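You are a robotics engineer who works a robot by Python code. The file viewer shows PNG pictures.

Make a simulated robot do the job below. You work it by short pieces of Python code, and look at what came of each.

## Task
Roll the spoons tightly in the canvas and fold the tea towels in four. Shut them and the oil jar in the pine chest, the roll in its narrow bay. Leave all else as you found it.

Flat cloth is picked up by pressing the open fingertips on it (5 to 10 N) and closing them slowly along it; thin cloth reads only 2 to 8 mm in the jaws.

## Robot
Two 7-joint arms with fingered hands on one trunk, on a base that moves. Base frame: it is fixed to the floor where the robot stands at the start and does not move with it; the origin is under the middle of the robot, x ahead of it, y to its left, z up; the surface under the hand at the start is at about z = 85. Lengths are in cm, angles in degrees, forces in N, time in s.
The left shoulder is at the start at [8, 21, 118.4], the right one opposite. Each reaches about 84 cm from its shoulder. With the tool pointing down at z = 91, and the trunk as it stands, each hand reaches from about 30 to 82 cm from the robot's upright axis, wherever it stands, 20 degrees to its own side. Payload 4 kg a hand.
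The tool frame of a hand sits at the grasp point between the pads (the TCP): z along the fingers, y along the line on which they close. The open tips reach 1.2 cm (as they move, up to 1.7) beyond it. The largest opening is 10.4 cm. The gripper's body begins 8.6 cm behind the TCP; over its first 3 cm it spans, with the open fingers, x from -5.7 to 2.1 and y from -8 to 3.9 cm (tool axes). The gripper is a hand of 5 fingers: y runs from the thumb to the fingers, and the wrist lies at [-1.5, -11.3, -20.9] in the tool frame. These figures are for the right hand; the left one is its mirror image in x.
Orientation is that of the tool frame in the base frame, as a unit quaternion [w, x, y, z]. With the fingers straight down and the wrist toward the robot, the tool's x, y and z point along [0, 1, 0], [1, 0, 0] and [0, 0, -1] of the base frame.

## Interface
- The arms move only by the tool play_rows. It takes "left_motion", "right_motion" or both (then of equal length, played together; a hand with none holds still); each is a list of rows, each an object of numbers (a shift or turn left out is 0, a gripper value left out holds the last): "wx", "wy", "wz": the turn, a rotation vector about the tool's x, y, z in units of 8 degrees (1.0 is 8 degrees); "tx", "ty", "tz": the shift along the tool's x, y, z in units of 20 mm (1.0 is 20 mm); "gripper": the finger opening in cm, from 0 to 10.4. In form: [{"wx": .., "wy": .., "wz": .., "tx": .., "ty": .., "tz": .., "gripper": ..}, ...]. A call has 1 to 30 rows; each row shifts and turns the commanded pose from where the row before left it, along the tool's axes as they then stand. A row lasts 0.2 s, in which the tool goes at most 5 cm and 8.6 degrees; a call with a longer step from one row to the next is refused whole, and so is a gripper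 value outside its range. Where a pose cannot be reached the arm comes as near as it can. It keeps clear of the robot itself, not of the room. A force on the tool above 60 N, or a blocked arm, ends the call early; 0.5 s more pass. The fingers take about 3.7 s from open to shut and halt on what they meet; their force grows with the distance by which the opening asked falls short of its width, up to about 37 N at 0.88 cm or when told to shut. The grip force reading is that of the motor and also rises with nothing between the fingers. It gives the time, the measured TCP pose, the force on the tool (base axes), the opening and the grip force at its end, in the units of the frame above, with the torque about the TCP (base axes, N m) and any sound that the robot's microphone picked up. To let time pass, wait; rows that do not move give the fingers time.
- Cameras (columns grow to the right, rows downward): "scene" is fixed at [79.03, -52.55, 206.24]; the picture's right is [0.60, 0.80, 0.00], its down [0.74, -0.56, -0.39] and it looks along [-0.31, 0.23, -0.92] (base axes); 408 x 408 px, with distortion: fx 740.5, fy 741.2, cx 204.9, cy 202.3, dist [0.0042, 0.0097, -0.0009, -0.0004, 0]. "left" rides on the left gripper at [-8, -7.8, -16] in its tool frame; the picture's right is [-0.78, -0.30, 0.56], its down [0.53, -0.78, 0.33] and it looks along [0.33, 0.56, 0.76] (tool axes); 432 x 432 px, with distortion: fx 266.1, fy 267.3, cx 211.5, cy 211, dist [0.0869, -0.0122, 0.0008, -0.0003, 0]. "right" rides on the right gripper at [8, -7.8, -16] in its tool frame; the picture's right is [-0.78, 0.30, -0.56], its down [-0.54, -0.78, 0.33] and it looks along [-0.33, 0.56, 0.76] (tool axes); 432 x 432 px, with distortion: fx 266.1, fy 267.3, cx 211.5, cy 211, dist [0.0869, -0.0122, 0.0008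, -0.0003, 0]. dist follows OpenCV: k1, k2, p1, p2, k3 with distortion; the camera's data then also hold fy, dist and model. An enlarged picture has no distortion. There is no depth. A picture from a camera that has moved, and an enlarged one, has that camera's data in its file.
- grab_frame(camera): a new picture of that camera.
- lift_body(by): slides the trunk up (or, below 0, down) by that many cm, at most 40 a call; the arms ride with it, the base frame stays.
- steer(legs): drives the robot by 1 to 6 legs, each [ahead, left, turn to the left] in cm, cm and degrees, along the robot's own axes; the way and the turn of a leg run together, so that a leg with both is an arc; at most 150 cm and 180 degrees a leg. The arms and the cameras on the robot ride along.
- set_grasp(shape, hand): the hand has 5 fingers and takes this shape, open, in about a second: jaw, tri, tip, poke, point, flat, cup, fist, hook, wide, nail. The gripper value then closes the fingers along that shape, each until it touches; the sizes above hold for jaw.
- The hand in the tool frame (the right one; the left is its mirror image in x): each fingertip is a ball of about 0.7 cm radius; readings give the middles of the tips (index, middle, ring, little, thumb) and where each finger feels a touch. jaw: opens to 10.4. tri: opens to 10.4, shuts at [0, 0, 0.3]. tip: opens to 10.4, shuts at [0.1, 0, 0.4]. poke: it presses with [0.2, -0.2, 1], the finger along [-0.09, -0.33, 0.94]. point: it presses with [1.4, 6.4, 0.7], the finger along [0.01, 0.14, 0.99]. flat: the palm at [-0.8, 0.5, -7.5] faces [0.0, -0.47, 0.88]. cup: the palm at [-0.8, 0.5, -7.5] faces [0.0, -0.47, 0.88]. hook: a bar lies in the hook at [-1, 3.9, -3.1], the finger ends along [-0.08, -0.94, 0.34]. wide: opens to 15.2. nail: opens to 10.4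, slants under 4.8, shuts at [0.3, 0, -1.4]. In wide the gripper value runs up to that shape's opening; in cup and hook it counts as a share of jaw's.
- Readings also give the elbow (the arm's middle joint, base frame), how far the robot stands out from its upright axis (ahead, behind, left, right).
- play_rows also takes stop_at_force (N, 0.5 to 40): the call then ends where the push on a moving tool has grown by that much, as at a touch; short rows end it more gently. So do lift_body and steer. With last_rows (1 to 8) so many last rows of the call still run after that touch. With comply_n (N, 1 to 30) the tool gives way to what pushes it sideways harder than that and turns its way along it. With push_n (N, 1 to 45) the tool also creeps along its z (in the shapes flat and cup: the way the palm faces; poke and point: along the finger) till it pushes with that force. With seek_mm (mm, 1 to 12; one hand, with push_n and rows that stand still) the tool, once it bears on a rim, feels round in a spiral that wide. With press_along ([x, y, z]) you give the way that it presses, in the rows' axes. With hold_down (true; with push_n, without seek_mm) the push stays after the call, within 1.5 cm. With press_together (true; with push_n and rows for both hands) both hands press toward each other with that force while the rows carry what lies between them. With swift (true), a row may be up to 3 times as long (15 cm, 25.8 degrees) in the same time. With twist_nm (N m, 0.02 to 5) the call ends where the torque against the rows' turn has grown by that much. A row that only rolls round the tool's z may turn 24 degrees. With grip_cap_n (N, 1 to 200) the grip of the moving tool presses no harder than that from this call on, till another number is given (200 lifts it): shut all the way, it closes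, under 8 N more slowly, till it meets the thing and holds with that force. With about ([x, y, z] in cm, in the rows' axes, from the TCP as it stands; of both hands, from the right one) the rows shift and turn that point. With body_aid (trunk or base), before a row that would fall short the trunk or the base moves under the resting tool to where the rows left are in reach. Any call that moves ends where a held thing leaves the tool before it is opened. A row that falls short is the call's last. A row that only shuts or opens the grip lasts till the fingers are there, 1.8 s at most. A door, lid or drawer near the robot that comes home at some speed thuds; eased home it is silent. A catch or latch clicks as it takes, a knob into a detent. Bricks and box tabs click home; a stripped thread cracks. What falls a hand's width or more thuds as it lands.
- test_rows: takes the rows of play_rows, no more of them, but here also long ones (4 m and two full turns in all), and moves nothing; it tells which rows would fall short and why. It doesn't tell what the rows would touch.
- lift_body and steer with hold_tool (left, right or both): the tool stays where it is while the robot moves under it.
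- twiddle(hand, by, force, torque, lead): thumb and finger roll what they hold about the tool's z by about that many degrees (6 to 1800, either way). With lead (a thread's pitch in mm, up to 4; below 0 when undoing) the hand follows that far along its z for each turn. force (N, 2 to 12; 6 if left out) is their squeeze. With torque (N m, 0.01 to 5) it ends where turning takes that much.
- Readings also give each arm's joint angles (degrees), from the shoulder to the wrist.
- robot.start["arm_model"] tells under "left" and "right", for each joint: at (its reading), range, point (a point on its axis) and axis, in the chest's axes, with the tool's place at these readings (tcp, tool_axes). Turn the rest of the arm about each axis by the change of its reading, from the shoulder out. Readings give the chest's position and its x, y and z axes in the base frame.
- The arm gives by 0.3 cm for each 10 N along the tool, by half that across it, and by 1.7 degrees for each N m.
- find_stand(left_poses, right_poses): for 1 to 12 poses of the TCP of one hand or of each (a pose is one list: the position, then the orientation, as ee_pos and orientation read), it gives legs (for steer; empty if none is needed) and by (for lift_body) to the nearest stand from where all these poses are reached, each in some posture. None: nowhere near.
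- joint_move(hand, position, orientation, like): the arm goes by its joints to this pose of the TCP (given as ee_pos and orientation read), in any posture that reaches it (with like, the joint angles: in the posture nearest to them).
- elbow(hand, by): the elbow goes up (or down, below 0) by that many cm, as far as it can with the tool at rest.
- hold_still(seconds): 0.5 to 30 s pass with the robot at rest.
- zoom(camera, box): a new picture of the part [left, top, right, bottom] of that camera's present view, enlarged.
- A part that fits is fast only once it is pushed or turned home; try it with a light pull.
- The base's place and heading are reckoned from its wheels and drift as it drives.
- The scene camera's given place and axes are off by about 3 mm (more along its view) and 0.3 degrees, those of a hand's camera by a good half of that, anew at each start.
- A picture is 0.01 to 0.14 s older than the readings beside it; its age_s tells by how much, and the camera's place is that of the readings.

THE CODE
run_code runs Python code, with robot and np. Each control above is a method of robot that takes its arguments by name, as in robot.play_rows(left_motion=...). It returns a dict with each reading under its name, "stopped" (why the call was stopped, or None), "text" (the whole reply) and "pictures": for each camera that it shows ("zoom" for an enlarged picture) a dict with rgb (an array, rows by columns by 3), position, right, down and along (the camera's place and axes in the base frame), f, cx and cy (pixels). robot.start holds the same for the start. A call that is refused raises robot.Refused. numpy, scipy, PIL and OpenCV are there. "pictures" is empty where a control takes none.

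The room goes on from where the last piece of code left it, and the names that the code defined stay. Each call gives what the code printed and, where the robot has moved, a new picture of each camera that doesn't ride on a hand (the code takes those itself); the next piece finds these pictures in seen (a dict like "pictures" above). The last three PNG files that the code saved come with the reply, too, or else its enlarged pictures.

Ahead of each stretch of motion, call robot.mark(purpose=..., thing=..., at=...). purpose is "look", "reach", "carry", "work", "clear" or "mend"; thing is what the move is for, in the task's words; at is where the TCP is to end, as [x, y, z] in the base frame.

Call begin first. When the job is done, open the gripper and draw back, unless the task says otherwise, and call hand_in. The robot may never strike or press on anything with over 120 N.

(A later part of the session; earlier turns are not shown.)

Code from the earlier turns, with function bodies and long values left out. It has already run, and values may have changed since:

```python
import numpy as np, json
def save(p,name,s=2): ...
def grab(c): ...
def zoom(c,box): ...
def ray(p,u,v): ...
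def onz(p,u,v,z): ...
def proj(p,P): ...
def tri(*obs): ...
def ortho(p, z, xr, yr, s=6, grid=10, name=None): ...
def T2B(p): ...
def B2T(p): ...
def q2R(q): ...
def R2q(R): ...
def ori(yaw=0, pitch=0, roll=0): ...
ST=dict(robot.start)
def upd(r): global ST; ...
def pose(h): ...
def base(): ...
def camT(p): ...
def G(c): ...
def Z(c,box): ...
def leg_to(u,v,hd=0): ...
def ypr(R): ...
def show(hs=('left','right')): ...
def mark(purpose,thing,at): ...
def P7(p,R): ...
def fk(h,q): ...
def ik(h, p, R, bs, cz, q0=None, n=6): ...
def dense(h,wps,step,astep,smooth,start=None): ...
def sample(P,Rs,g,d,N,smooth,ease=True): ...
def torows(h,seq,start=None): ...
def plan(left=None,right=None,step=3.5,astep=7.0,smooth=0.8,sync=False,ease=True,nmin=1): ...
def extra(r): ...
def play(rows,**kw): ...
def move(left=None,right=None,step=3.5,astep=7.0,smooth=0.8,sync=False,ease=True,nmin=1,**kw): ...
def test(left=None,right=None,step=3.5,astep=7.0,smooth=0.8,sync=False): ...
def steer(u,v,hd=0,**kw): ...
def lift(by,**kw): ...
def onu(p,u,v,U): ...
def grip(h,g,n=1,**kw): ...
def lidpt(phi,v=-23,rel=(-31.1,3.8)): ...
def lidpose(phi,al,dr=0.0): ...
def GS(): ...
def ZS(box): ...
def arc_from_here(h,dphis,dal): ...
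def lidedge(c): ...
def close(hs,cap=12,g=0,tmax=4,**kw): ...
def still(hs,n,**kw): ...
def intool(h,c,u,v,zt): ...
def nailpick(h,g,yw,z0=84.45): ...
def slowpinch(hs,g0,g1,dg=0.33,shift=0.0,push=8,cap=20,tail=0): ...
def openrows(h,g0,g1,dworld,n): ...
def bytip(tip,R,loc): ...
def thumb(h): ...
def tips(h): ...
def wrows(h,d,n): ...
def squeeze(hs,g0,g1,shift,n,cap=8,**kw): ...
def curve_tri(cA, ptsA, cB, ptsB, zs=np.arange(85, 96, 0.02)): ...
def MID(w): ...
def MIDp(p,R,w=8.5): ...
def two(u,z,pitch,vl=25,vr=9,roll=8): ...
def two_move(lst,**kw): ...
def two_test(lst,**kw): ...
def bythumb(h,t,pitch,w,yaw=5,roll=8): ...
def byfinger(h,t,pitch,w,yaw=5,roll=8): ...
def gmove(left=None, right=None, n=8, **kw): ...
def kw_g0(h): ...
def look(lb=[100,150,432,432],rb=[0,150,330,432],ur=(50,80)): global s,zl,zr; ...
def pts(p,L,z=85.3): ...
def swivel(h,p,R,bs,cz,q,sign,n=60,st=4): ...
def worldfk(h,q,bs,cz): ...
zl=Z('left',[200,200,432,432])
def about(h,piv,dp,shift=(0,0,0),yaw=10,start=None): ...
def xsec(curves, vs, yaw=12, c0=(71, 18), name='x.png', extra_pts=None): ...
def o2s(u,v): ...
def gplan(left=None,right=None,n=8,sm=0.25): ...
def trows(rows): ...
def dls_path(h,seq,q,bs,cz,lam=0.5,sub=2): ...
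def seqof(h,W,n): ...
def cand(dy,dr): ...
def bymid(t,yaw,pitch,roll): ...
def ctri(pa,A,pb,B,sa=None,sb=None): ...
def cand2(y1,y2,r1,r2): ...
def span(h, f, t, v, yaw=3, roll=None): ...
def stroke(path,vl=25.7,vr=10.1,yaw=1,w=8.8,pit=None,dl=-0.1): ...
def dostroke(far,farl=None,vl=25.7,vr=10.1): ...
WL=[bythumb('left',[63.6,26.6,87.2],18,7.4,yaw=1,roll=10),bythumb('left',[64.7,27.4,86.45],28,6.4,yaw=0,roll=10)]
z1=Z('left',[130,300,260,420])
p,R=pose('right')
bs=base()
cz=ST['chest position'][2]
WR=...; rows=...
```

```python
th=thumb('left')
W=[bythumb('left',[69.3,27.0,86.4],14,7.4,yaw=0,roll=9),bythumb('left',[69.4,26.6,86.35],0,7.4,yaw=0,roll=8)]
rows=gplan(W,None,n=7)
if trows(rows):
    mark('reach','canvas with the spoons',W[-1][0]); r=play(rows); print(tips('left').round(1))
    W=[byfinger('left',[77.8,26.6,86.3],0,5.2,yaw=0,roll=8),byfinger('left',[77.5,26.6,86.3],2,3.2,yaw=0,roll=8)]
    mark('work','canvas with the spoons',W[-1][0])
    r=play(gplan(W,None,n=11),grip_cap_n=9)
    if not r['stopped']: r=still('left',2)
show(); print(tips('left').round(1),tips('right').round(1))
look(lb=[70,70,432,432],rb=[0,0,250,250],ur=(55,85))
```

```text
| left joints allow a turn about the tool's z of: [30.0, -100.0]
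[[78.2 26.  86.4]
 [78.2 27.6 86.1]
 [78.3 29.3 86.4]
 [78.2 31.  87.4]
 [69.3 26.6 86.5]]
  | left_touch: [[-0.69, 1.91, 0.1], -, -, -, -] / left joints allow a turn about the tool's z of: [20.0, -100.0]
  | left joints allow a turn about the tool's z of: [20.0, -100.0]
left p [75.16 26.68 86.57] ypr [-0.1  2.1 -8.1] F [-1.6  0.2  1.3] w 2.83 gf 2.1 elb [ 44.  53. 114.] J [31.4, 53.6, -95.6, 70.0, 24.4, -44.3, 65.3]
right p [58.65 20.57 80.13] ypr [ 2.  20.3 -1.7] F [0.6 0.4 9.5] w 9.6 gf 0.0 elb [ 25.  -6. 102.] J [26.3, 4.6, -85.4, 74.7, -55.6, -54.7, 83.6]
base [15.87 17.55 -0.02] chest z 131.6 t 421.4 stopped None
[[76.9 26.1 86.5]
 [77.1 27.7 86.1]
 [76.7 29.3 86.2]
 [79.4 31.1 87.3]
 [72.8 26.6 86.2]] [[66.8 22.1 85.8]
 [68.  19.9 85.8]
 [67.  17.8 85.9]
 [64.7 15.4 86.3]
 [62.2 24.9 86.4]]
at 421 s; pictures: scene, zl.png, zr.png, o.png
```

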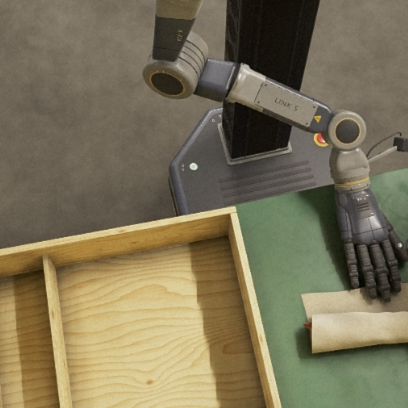

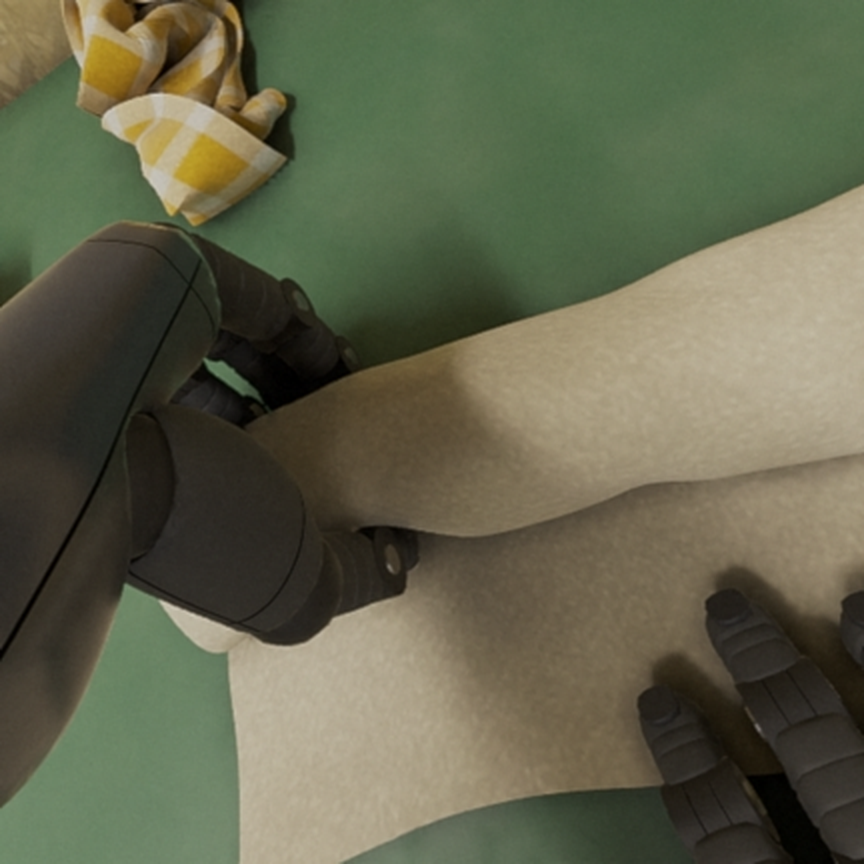

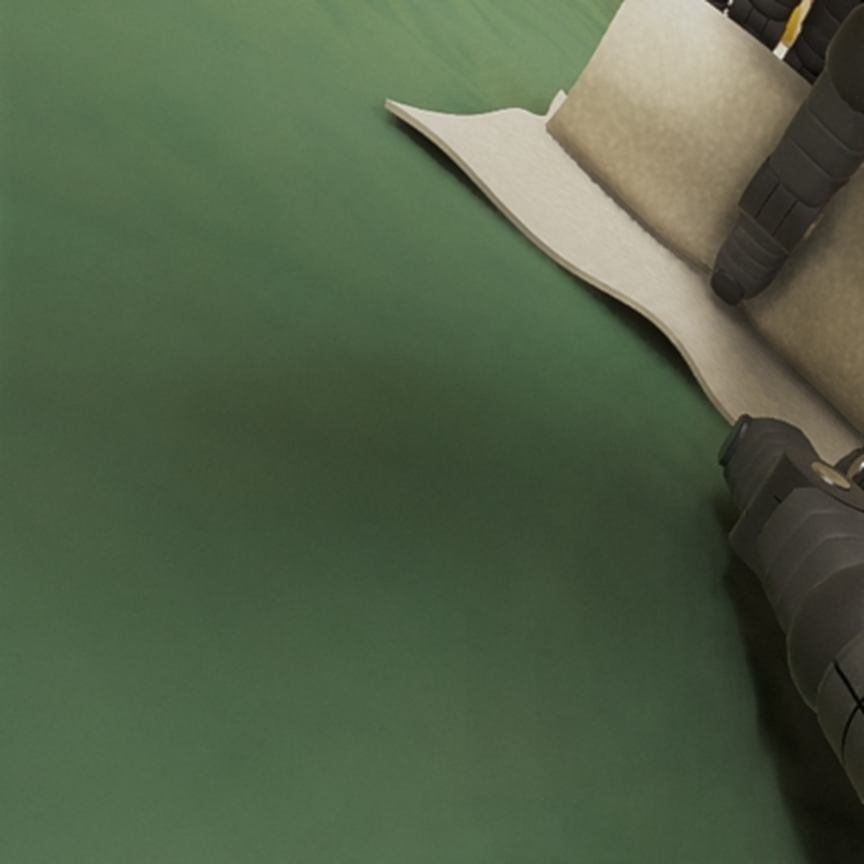

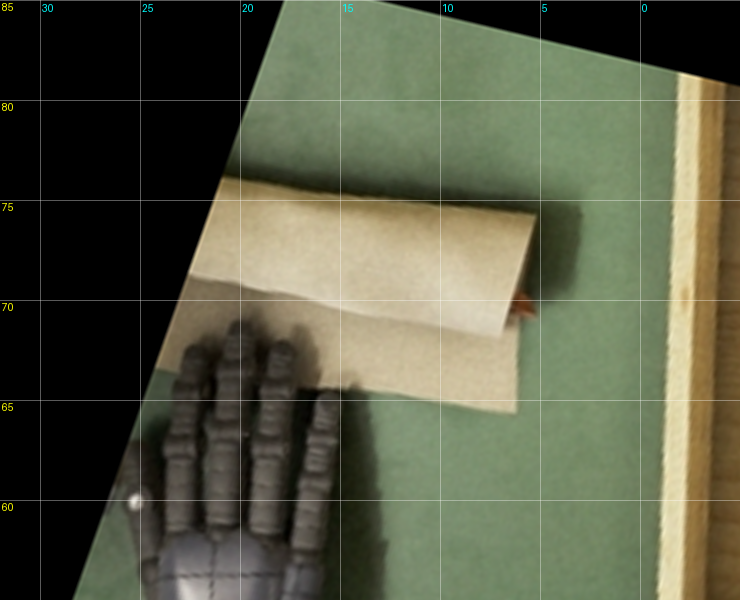

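```python
th=thumb('left')
W=[about('left',th,4,(0.8,-0.1,0.1),yaw=-5),about('left',th,8,(2.3,-0.3,0.12),yaw=-5)]
mark('work','canvas with the spoons',W[-1][0])
r=move(left=W,step=0.4,stop_at_force=6)
show(); print(tips('left').round(1))
look(lb=[70,70,432,432],rb=[0,0,330,330],ur=(55,85))
```

```text
| left_touch: [-, -, -, -, [-0.14, -2.12, 0.74]] / left joints allow a turn about the tool's z of: [100.0, -110.0]
left p [77.32 26.46 87.06] ypr [-0.1  9.9 -8.8] F [-3.9 -0.7  1.3] w 2.83 gf 0.7 elb [ 43.  53. 113.] J [31.6, 50.8, -94.7, 68.8, 11.7, -39.3, 71.8]
right p [58.69 20.57 80.19] ypr [ 2.  20.1 -1.7] F [2.3 0.7 9.9] w 9.6 gf 0.0 elb [ 25.  -6. 102.] J [25.8, 4.9, -85.2, 74.7, -55.1, -55.0, 83.5]
base [15.87 17.55 -0.02] chest z 131.62 t 423.1 stopped None
[[79.1 25.8 87.2]
 [79.3 27.5 86.8]
 [78.7 29.1 86.9]
 [81.1 30.8 88.3]
 [74.9 26.5 86.3]]
at 423 s; pictures: scene, zl.png, zr.png, o.png
```

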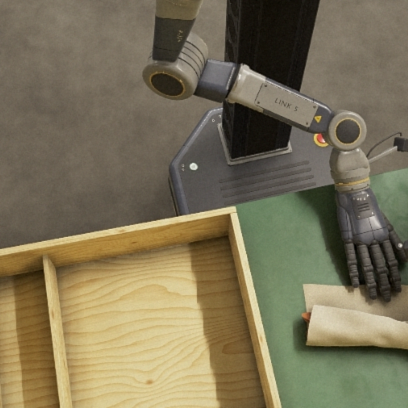

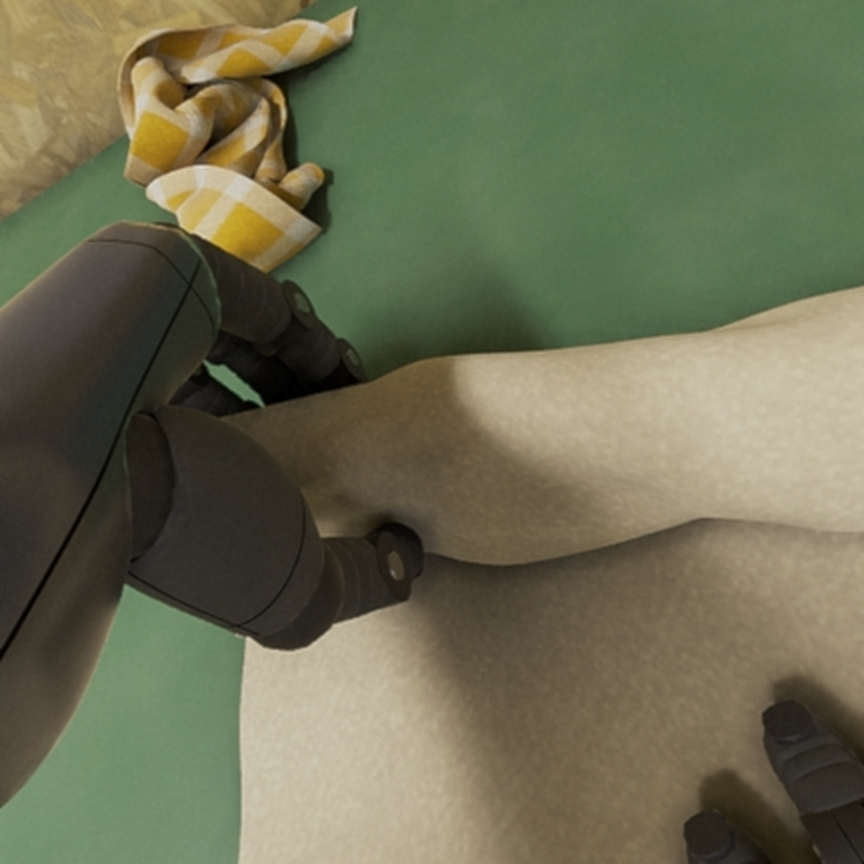

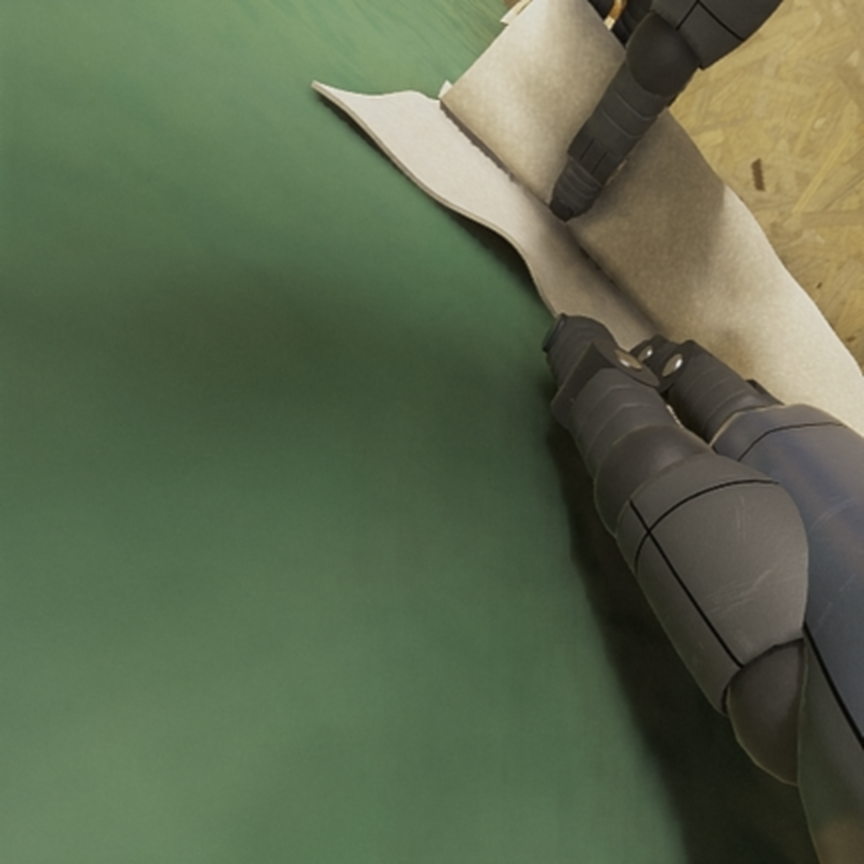

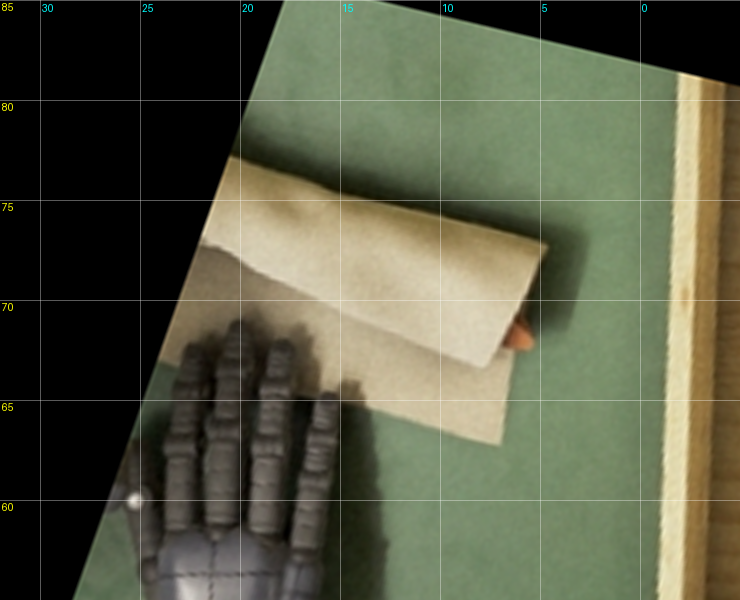

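```python
def span2(h,o,yaw,f,t,roll=8,hy=None):
    # o=(u,v) origin on the roll; f,t=(distance along the rolling line, z) of fingertips and thumb
    e=np.array([np.cos(np.radians(yaw)),np.sin(np.radians(yaw))]); du,dz=f[0]-t[0],f[1]-t[1]; w=np.hypot(du,dz)-1.45; pit=np.degrees(np.arctan2(dz+0.12,du))
    q=np.array(o)+e*f[0]
    return byfinger(h,[q[0],q[1],f[1]],pit,round(float(w),2),yaw=yaw if hy is None else hy,roll=roll)
o=(79.1,26.4)
WL=[span2('left',o,-14,f,t,hy=y) for f,t,y in [((-0.6,87.6),(-5.3,86.3),-3),((-1.5,88.4),(-6.9,86.4),-7),((-2.6,89.1),(-8.8,86.6),-10),((-3.3,89.5),(-10.6,87.0),-11)]]
rows=gplan(WL,None,n=11)
if trows(rows):
    mark('work','canvas with the spoons',WL[-1][0]); r=play(rows)
show(); print(tips('left').round(1))
look(lb=[70,70,432,432],rb=[0,0,330,330],ur=(55,85))
```

```text
| left joints allow a turn about the tool's z of: [320.0, -170.0]
left p [72.36 27.88 88.56] ypr [-10.7  19.8  -7.9] F [-0.9  0.1  0.8] w 6.29 gf 0.0 elb [ 36.  57. 111.] J [51.3, 46.9, -107.0, 83.6, -5.6, -29.5, 73.1]
right p [58.64 20.58 80.18] ypr [ 2.  19.9 -1.7] F [ 2.3  0.4 10.1] w 0.0 gf 0.0 elb [ 25.  -6. 102.] J [26.3, 4.6, -85.2, 75.2, -54.7, -54.9, 82.6]
base [15.87 17.55 -0.02] chest z 131.5 t 426.6 stopped None
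[[75.8 26.6 89.5]
 [76.3 28.2 89.4]
 [76.6 29.8 89.6]
 [76.8 31.4 90.5]
 [68.9 28.6 86.9]]
at 427 s; pictures: scene, zl.png, zr.png, o.png
```

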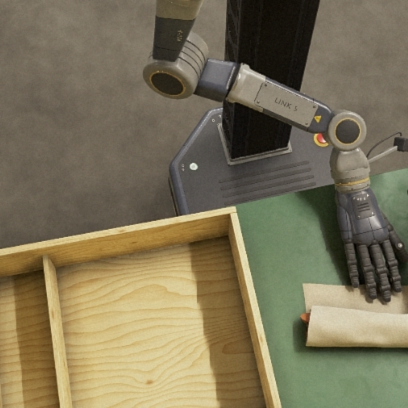

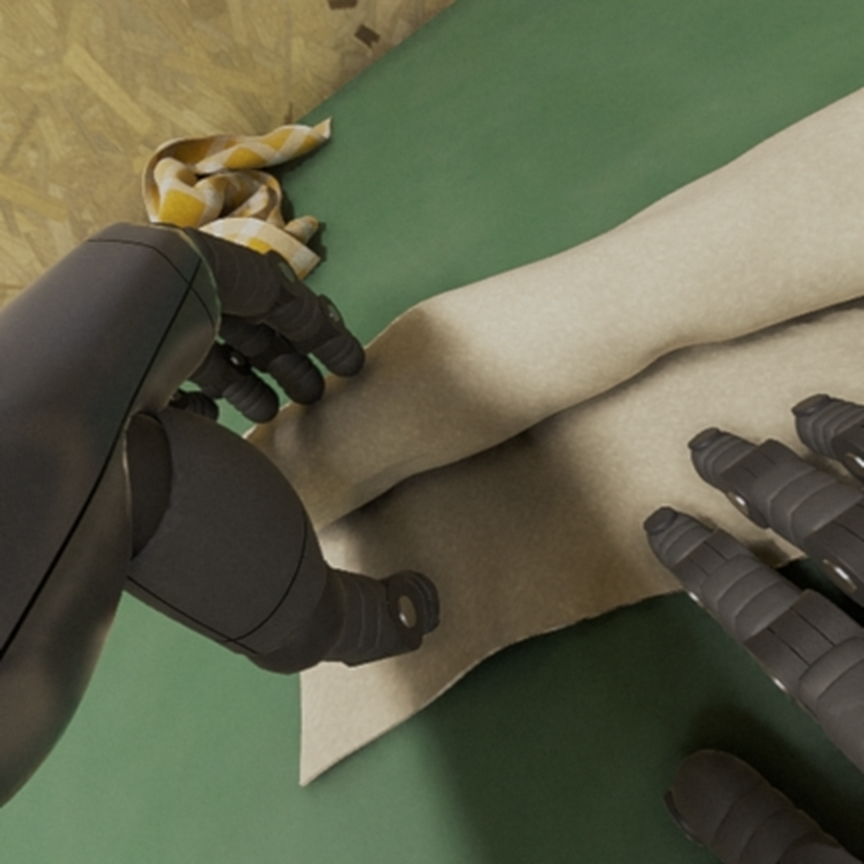

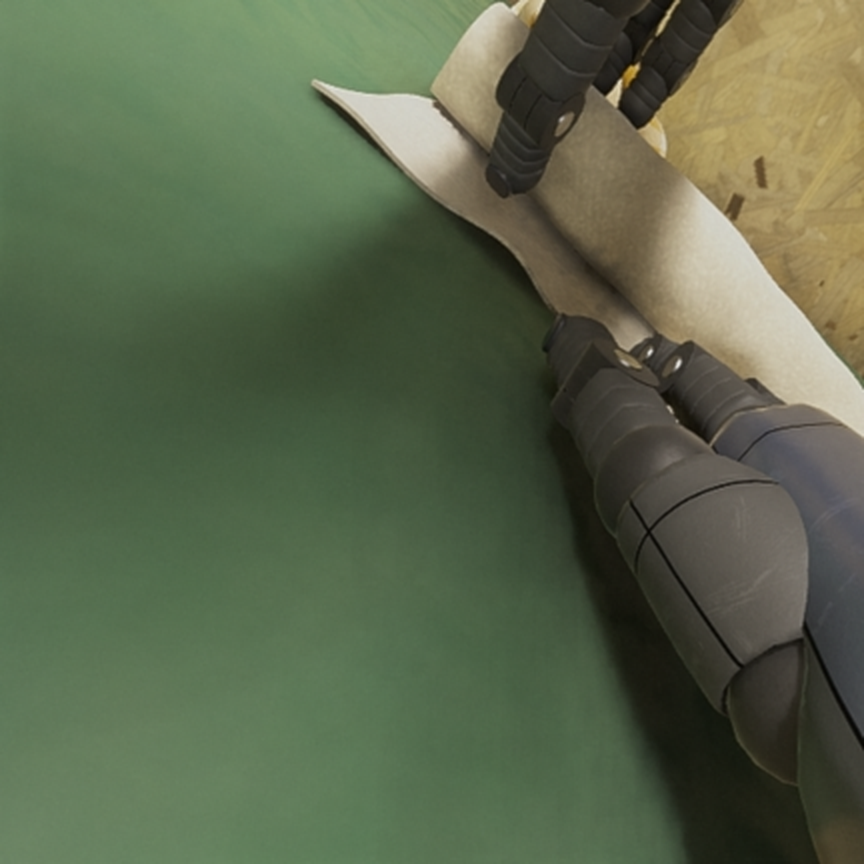

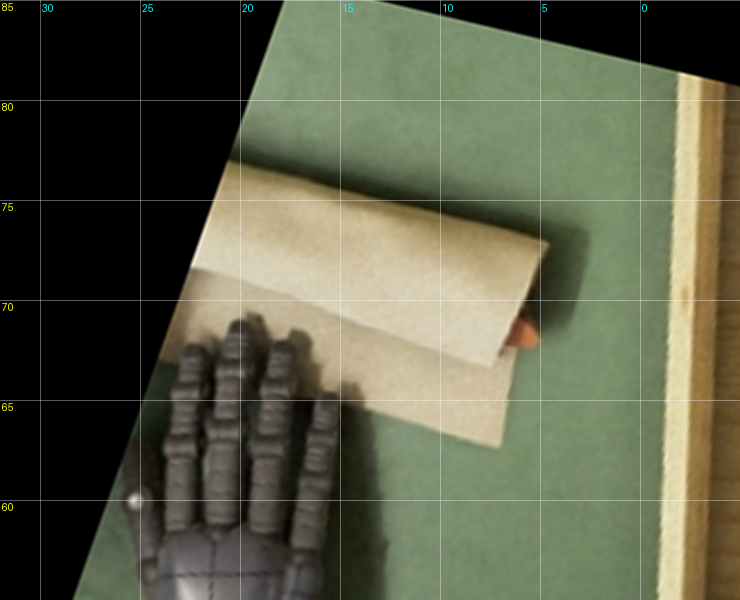

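```python
p,R=pose('right')
WR=[(p+[-0.5,-0.8,2.5],R),(np.array([62,14,88.]),ori(-5,14,2)),(np.array([69.5,11.5,93.5]),ori(-15,5,7))]
bs=base(); cz=ST['chest position'][2]
print(dls_path('right',seqof('right',WR,12),ST['right_joint angles'],bs,cz)[[3,7,11]].round(0))
rows=plan(None,WR,step=3,astep=5)
def stroke2(Fl,Fr,yaw,path,pit,w=8.8,rl=8,rr=7):
    e=np.array([np.cos(np.radians(yaw)),np.sin(np.radians(yaw))])
    return ([byfinger('left',list(np.array(Fl)+e*d)+[z],p,w,yaw=yaw,roll=rl) for (d,z),p in zip(path,pit)],[byfinger('right',list(np.array(Fr)+e*d)+[z],p,w,yaw=yaw,roll=rr) for (d,z),p in zip(path,pit)])
SP=[(1.3,89.0),(1.5,86.15),(0.3,86.15),(-0.8,86.9),(-1.7,87.9),(-2.4,89.0)]; SPIT=[4,-2,-2,1,4,6]
if trows(rows):
    mark('reach','canvas with the spoons',WR[-1][0]); r=play(rows)
    r=upd(robot.set_grasp(shape='jaw',hand='right')); extra(r); show(['right'])
    WL,WR=stroke2((78.6,25.9),(74.3,9.9),-15,[(0.3,90.6)]+SP,[6]+SPIT)
    rows=gplan(WL,WR,n=18)
    if trows(rows):
        mark('work','canvas with the spoons',(WL[-1][0]+WR[-1][0])/2); r=play(rows,stop_at_force=20)
show(); print(tips('left').round(1),tips('right').round(1))
look(lb=[70,70,432,432],rb=[0,70,362,432],ur=(55,85))
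```

```text
[[ 32.  -7. -77.  81. -60. -47.  69.]
 [ 36.  -1. -72.  94. -37. -55.  51.]
 [ 21.  29. -64.  89.  -6. -75.  63.]]
  | right joints allow a turn about the tool's z of: [140.0, -210.0]
right p [69.65 11.41 92.78] ypr [-15.1   3.3   6.3] F [-1.8  1.1  0.3] w 9.76 gf 0.1 elb [ 36.  -9. 104.] J [19.8, 27.8, -60.3, 89.0, -6.8, -75.9, 60.5]
base [15.87 17.55 -0.02] chest z 131.53 t 429.7 stopped None
  | left joints allow a turn about the tool's z of: [120.0, -160.0] / right joints allow a turn about the tool's z of: [130.0, -220.0]
left p [71.31 27.92 88.85] ypr [-15.1   6.3  -7.9] F [-0.8  0.6  2.2] w 8.88 gf 0.0 elb [ 44.  58. 120.] J [41.4, 66.1, -114.3, 83.0, 27.0, -30.5, 67.8]
right p [67.04 11.77 88.87] ypr [-14.7   6.    7.2] F [-0.7 -0.9  0.3] w 8.88 gf 0.0 elb [ 31.  -8. 103.] J [25.2, 17.4, -64.7, 89.7, -17.0, -67.6, 61.8]
base [15.87 17.55 -0.02] chest z 131.5 t 435.8 stopped None
[[76.1 26.  89.1]
 [76.6 27.6 88.8]
 [77.  29.2 88.9]
 [77.4 31.  90.4]
 [66.3 29.2 87.9]] [[72.1 11.1 89.1]
 [71.8  9.5 88.8]
 [71.4  7.8 89. ]
 [70.7  6.2 90.5]
 [62.1 13.2 88. ]]
at 436 s; pictures: scene, zl.png, zr.png, o.png
```

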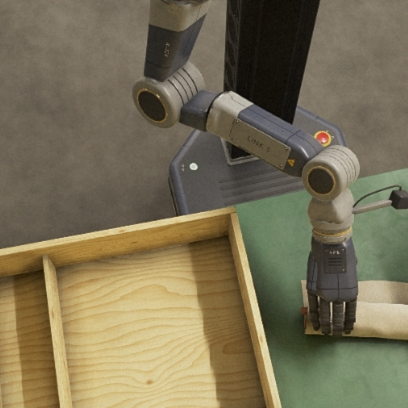

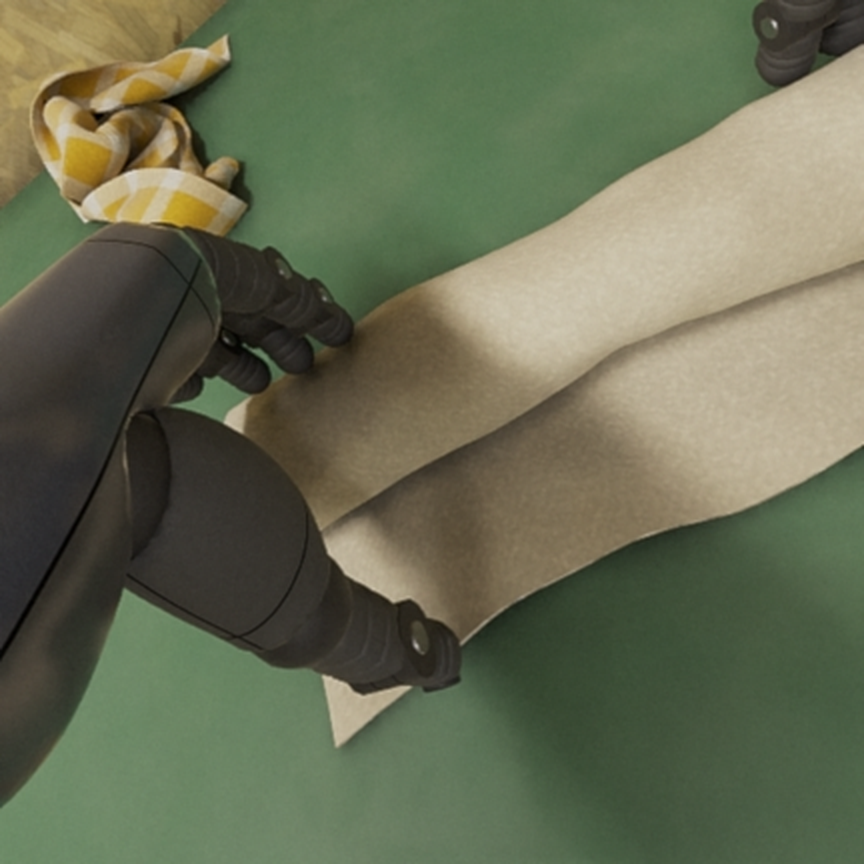

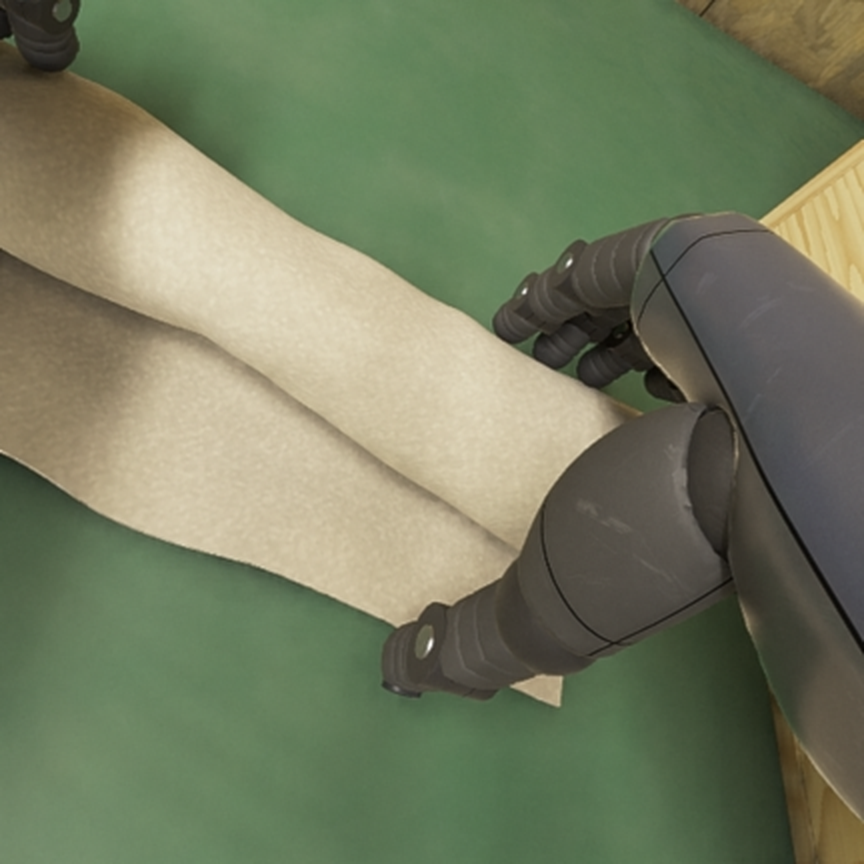

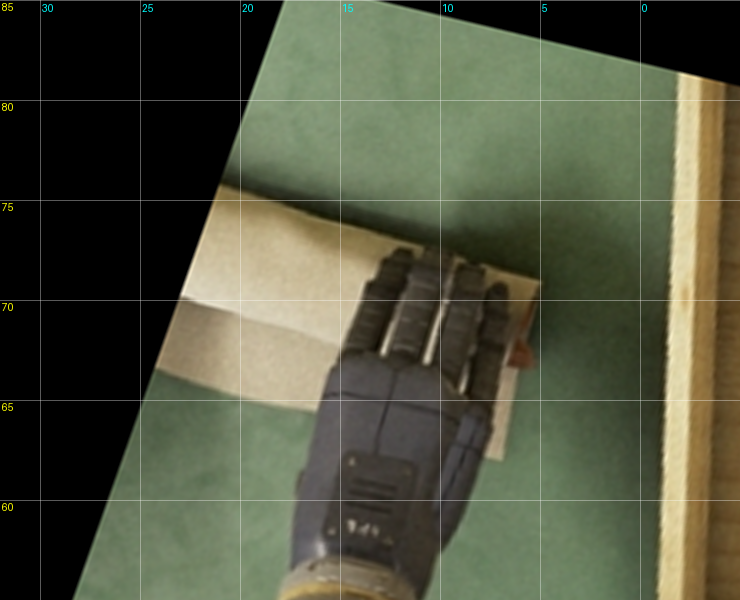

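```python
def pair(c,yaw,z,pitch,w,half=8.1,rl=8,rr=8,dl=0):
    a=np.array([-np.sin(np.radians(yaw)),np.cos(np.radians(yaw))]); e=np.array([a[1],-a[0]])
    return (np.r_[np.array(c)+a*half+e*dl,z],ori(yaw,pitch,-rl),w),(np.r_[np.array(c)-a*half,z],ori(yaw,pitch,rr),w)
def pairs(L,**kw):
    P=[pair(*a,**kw) for a in L]; return [p[0] for p in P],[p[1] for p in P]
def simq(WL,WR,n):
    bs=base(); cz=ST['chest position'][2]
    for h,W in (('left',WL),('right',WR)):
        if W is None: continue
        Q=dls_path(h,seqof(h,W,n),ST[h+'_joint angles'],bs,cz); k=max(1,n//len(W))
        print(h); print(Q[k-1::k].round(0))
c0=np.array([72.1,18.6])
A=[(c0+[-0.3,0.1],-15,88.6,0,8.8),(c0,-15,87.3,-8,8.4),(c0,-15,86.95,-8,3.6),(c0+[-0.5,0],-9,87.4,15,3.6),(c0+[-1.3,0],-3,88.2,42,3.6),(c0+[-3.6,0],-3,88.3,26,6.4),(c0+[-3.0,0],-3,88.6,3,8.8)]
WL,WR=pairs(A); simq(WL,WR,28)
print(trows(gplan(WL,WR,n=28)))
pts(zl,[(228,415),(350,325),(420,287),(560,218),(700,135),(860,50)],87.6); pts(zl,[(325,527),(420,470),(620,350),(860,262)],86.2); pts(zl,[(337,745),(500,612),(740,510),(860,445)],85.3)
```

```text
left
[[  29.   74. -118.   71.   51.  -27.   59.]
 [  23.   76. -119.   62.   75.  -30.   42.]
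 [  23.   75. -119.   62.   75.  -30.   42.]
 [  40.   57. -112.   79.    0.  -33.   86.]
 [  64.   25. -111.   77.  -79.  -31.  118.]
 [  61.   33. -111.   88.  -31.  -37.   83.]
 [  42.   52. -101.   85.   20.  -50.   66.]]
right
[[  21.   27.  -60.   82.   -3.  -68.   60.]
 [  18.   32.  -57.   75.    7.  -70.   57.]
 [  18.   31.  -57.   75.    7.  -70.   57.]
 [  30.   16.  -66.   83.  -23.  -50.   60.]
 [  42.   -4.  -61.   77. -107.  -16.  113.]
 [  40.   -4.  -59.   88.  -34.  -27.   43.]
 [  29.   21.  -61.   86.   -0.  -60.   42.]]
True
(228, 415) [77.6 31.  87.6]
(350, 325) [77.  25.4 87.6]
(420, 287) [76.1 22.7 87.6]
(560, 218) [74.4 17.9 87.6]
(700, 135) [73.2 13.2 87.6]
(860, 50) [71.8  8.7 87.6]
(325, 527) [72.1 30.3 86.2]
(420, 470) [71.5 26.7 86.2]
(620, 350) [70.2 19.7 86.2]
(860, 262) [67.6 13.8 86.2]
(337, 745) [66.9 33.5 85.3]
(500, 612) [66.9 27.4 85.3]
(740, 510) [65.  20.8 85.3]
(860, 445) [64.4 17.6 85.3]
at 436 s; pictures: scene
```

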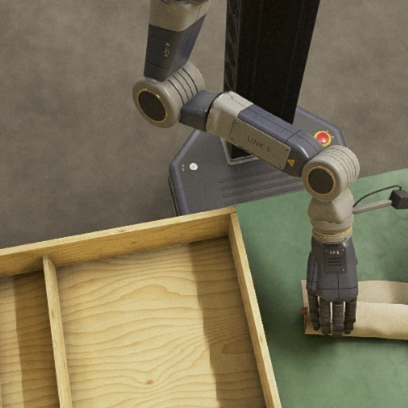

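```python
c0=np.array([71.7,17.6])
WL,WR=pairs([(c0+[-0.6,0.4],-15,89.3,0,8.8),(c0,-15.5,87.3,-8,8.4)])
rows=gplan(WL,WR,n=7)
if trows(rows):
    mark('reach','canvas with the spoons',np.r_[c0,87.3]); r=play(rows,stop_at_force=15)
    WL,WR=pairs([(c0,-15.5,86.95,-8,3.5)])
    mark('work','canvas with the spoons',np.r_[c0,86.95]); r=play(gplan(WL,WR,n=10),grip_cap_n=8); show()
    if r['stopped']: r=grip(['left','right'],3.5,3)
    WL,WR=pairs([(c0+[-0.3,0.1],-13,87.2,6,3.5),(c0+[-0.8,0.2],-10,87.65,24,3.5),(c0+[-1.5,0.3],-7,88.25,43,3.5)])
    rows=gplan(WL,WR,n=10)
    for k in rows:
        for r_ in rows[k]: r_.pop('gripper')
    if trows(rows):
        mark('work','canvas with the spoons',(WL[-1][0]+WR[-1][0])/2); r=play(rows)
show(); print(tips('left').round(1),tips('right').round(1))
look(lb=[70,70,432,432],rb=[0,70,362,432],ur=(55,85))
```

```text
| left joints allow a turn about the tool's z of: [0.0, -100.0] / right joints allow a turn about the tool's z of: [100.0, -130.0]
  | right_touch: [-, -, -, -, [-0.03, -1.6, 0.57]] / left joints allow a turn about the tool's z of: [0.0, -100.0] / right joints allow a turn about the tool's z of: [100.0, -130.0]
left p [73.97 25.43 87.06] ypr [-15.3  -8.   -7.9] F [-1.4  1.9  3.2] w 3.33 gf 2.7 elb [ 50.  51. 125.] J [22.5, 75.3, -118.7, 63.9, 70.8, -30.4, 46.6]
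right p [69.56  9.8  87.02] ypr [-15.5  -8.3   8. ] F [ 1.3 -1.3  4.3] w 3.25 gf 3.1 elb [ 36. -10. 105.] J [21.6, 29.5, -58.2, 78.3, 6.2, -71.0, 56.1]
base [15.87 17.55 -0.02] chest z 131.59 t 442.7 stopped None
  | right_touch: [-, -, -, -, [-0.04, -1.74, 0.65]] / left joints allow a turn about the tool's z of: [120.0, -110.0] / right joints allow a turn about the tool's z of: [290.0, -20.0]
left p [71.15 25.93 88.11] ypr [-7.4 42.8 -8. ] F [-2.  -0.8  0.5] w 3.23 gf 0.7 elb [ 26.  49. 103.] J [72.2, 19.4, -110.4, 77.1, -94.2, -20.6, 124.1]
right p [69.13  9.96 88.12] ypr [-6.8 42.8  7.9] F [-1.  -0.7  2.3] w 3.06 gf 1.0 elb [ 19.  -1. 102.] J [35.2, -8.1, -53.3, 78.6, -112.1, -20.6, 115.8]
base [15.87 17.55 -0.02] chest z 131.49 t 445.5 stopped None
[[72.9 25.  89.4]
 [73.3 26.7 89.2]
 [73.1 28.4 89. ]
 [72.7 30.3 89.9]
 [69.7 26.1 86.4]] [[71.  10.4 89.4]
 [71.1  8.7 89.3]
 [70.5  7.  89.1]
 [69.6  5.4 90. ]
 [67.7 10.2 86.3]]
at 445 s; pictures: scene, zl.png, zr.png, o.png
```

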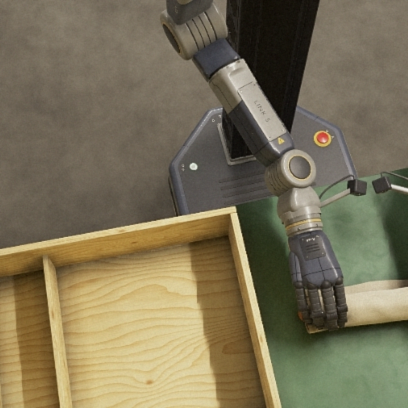

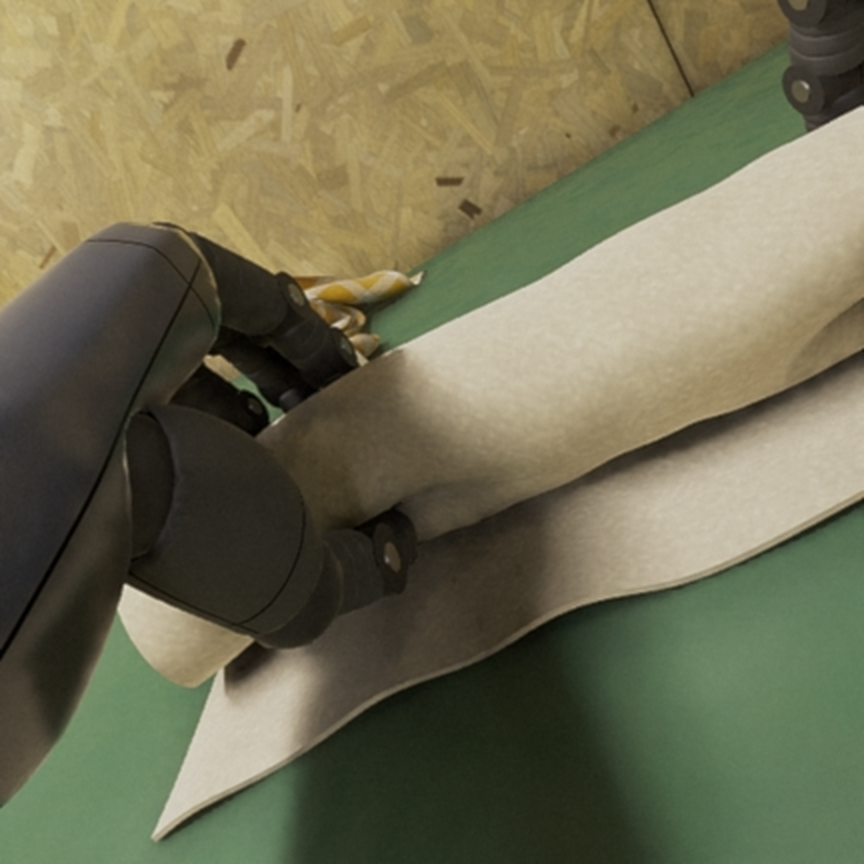

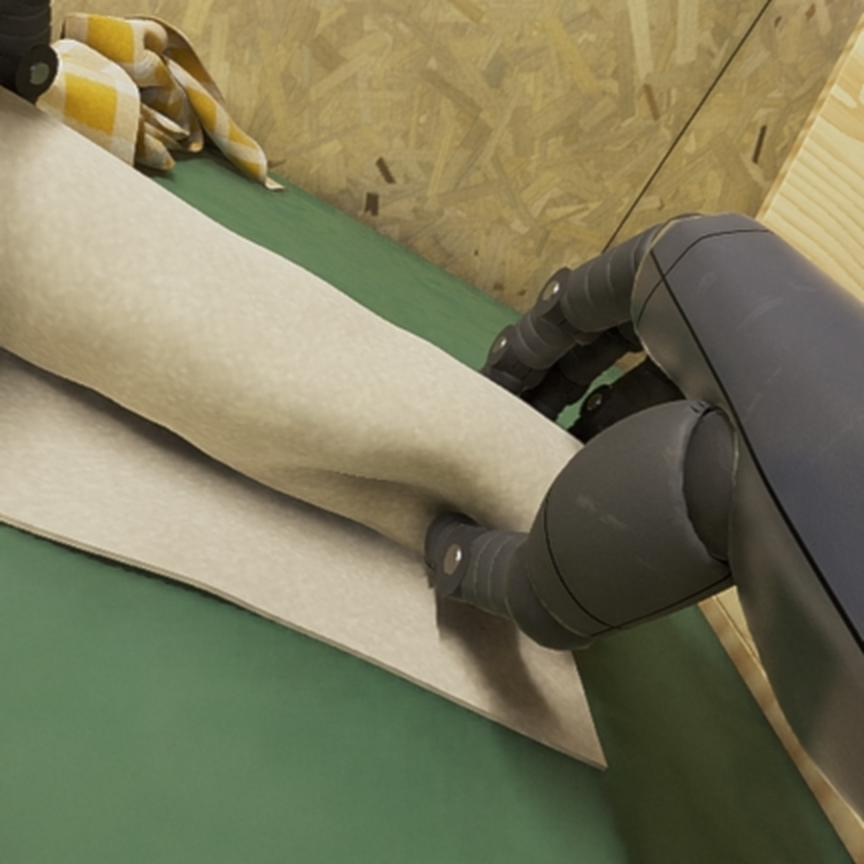

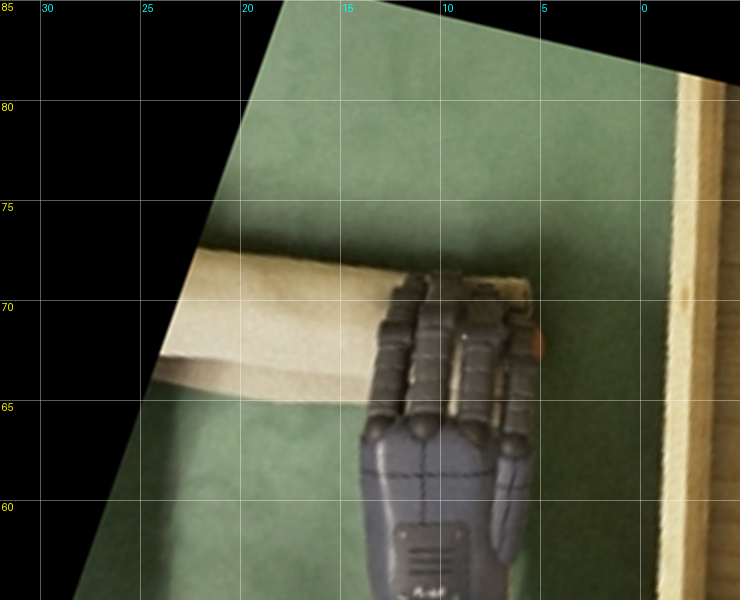

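```python
def release_back(yaw):
    fl=tips('left')[:2].mean(0); fr=tips('right')[:2].mean(0)
    S=[((-0.7,89.6),(-5.3,86.45)),((-1.8,89.7),(-8.0,86.7)),((-1.0,90.4),(-10.2,88.3)),((1.0,89.6),(-9.2,89.3))]
    WL=[span2('left',fl[:2],yaw,f,t) for f,t in S]; WR=[span2('right',fr[:2],yaw,f,t) for f,t in S]
    return WL,WR
WL,WR=release_back(-7); simq(WL,WR,16)
rows=gplan(WL,WR,n=16)
if trows(rows):
    mark('work','canvas with the spoons',(WL[-1][0]+WR[-1][0])/2); r=play(rows)
show(); print(tips('left').round(1),tips('right').round(1))
look(lb=[70,70,432,432],rb=[0,70,362,432],ur=(55,85))
```

```text
left
[[  73.   21. -110.   83.  -57.  -20.   89.]
 [  65.   33. -114.   90.  -30.  -32.   80.]
 [  53.   47. -109.   94.    0.  -44.   71.]
 [  42.   57. -104.   87.   25.  -48.   64.]]
right
[[ 47. -12. -60.  84. -77. -16.  77.]
 [ 38. -10. -55.  91. -45. -27.  49.]
 [ 35.   1. -59.  96. -22. -50.  40.]
 [ 29.  17. -59.  91.  -5. -65.  44.]]
  | left joints allow a turn about the tool's z of: [30.0, -160.0] / right joints allow a turn about the tool's z of: [140.0, -200.0]
left p [69.06 26.4  89.87] ypr [-6.9  2.4 -8. ] F [-2.  -0.1  1.9] w 8.78 gf 0.0 elb [ 41.  57. 114.] J [43.0, 54.6, -102.4, 88.9, 23.6, -49.3, 62.9]
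right p [66.99 10.   89.78] ypr [-7.4  2.6  8. ] F [-0.   1.1  0.5] w 8.72 gf 0.1 elb [ 29.  -8. 102.] J [29.5, 15.6, -59.1, 93.0, -6.5, -65.4, 43.7]
base [15.87 17.55 -0.02] chest z 131.45 t 449.1 stopped None
[[74.1 25.1 89.8]
 [74.2 26.9 89.5]
 [74.5 28.6 89.7]
 [74.6 30.2 91.1]
 [63.9 27.  89.4]] [[72.1 10.  89.7]
 [71.8  8.3 89.5]
 [71.8  6.7 89.6]
 [71.4  5.  90.9]
 [61.8 10.7 89.2]]
at 449 s; pictures: scene, zl.png, zr.png, o.png
```

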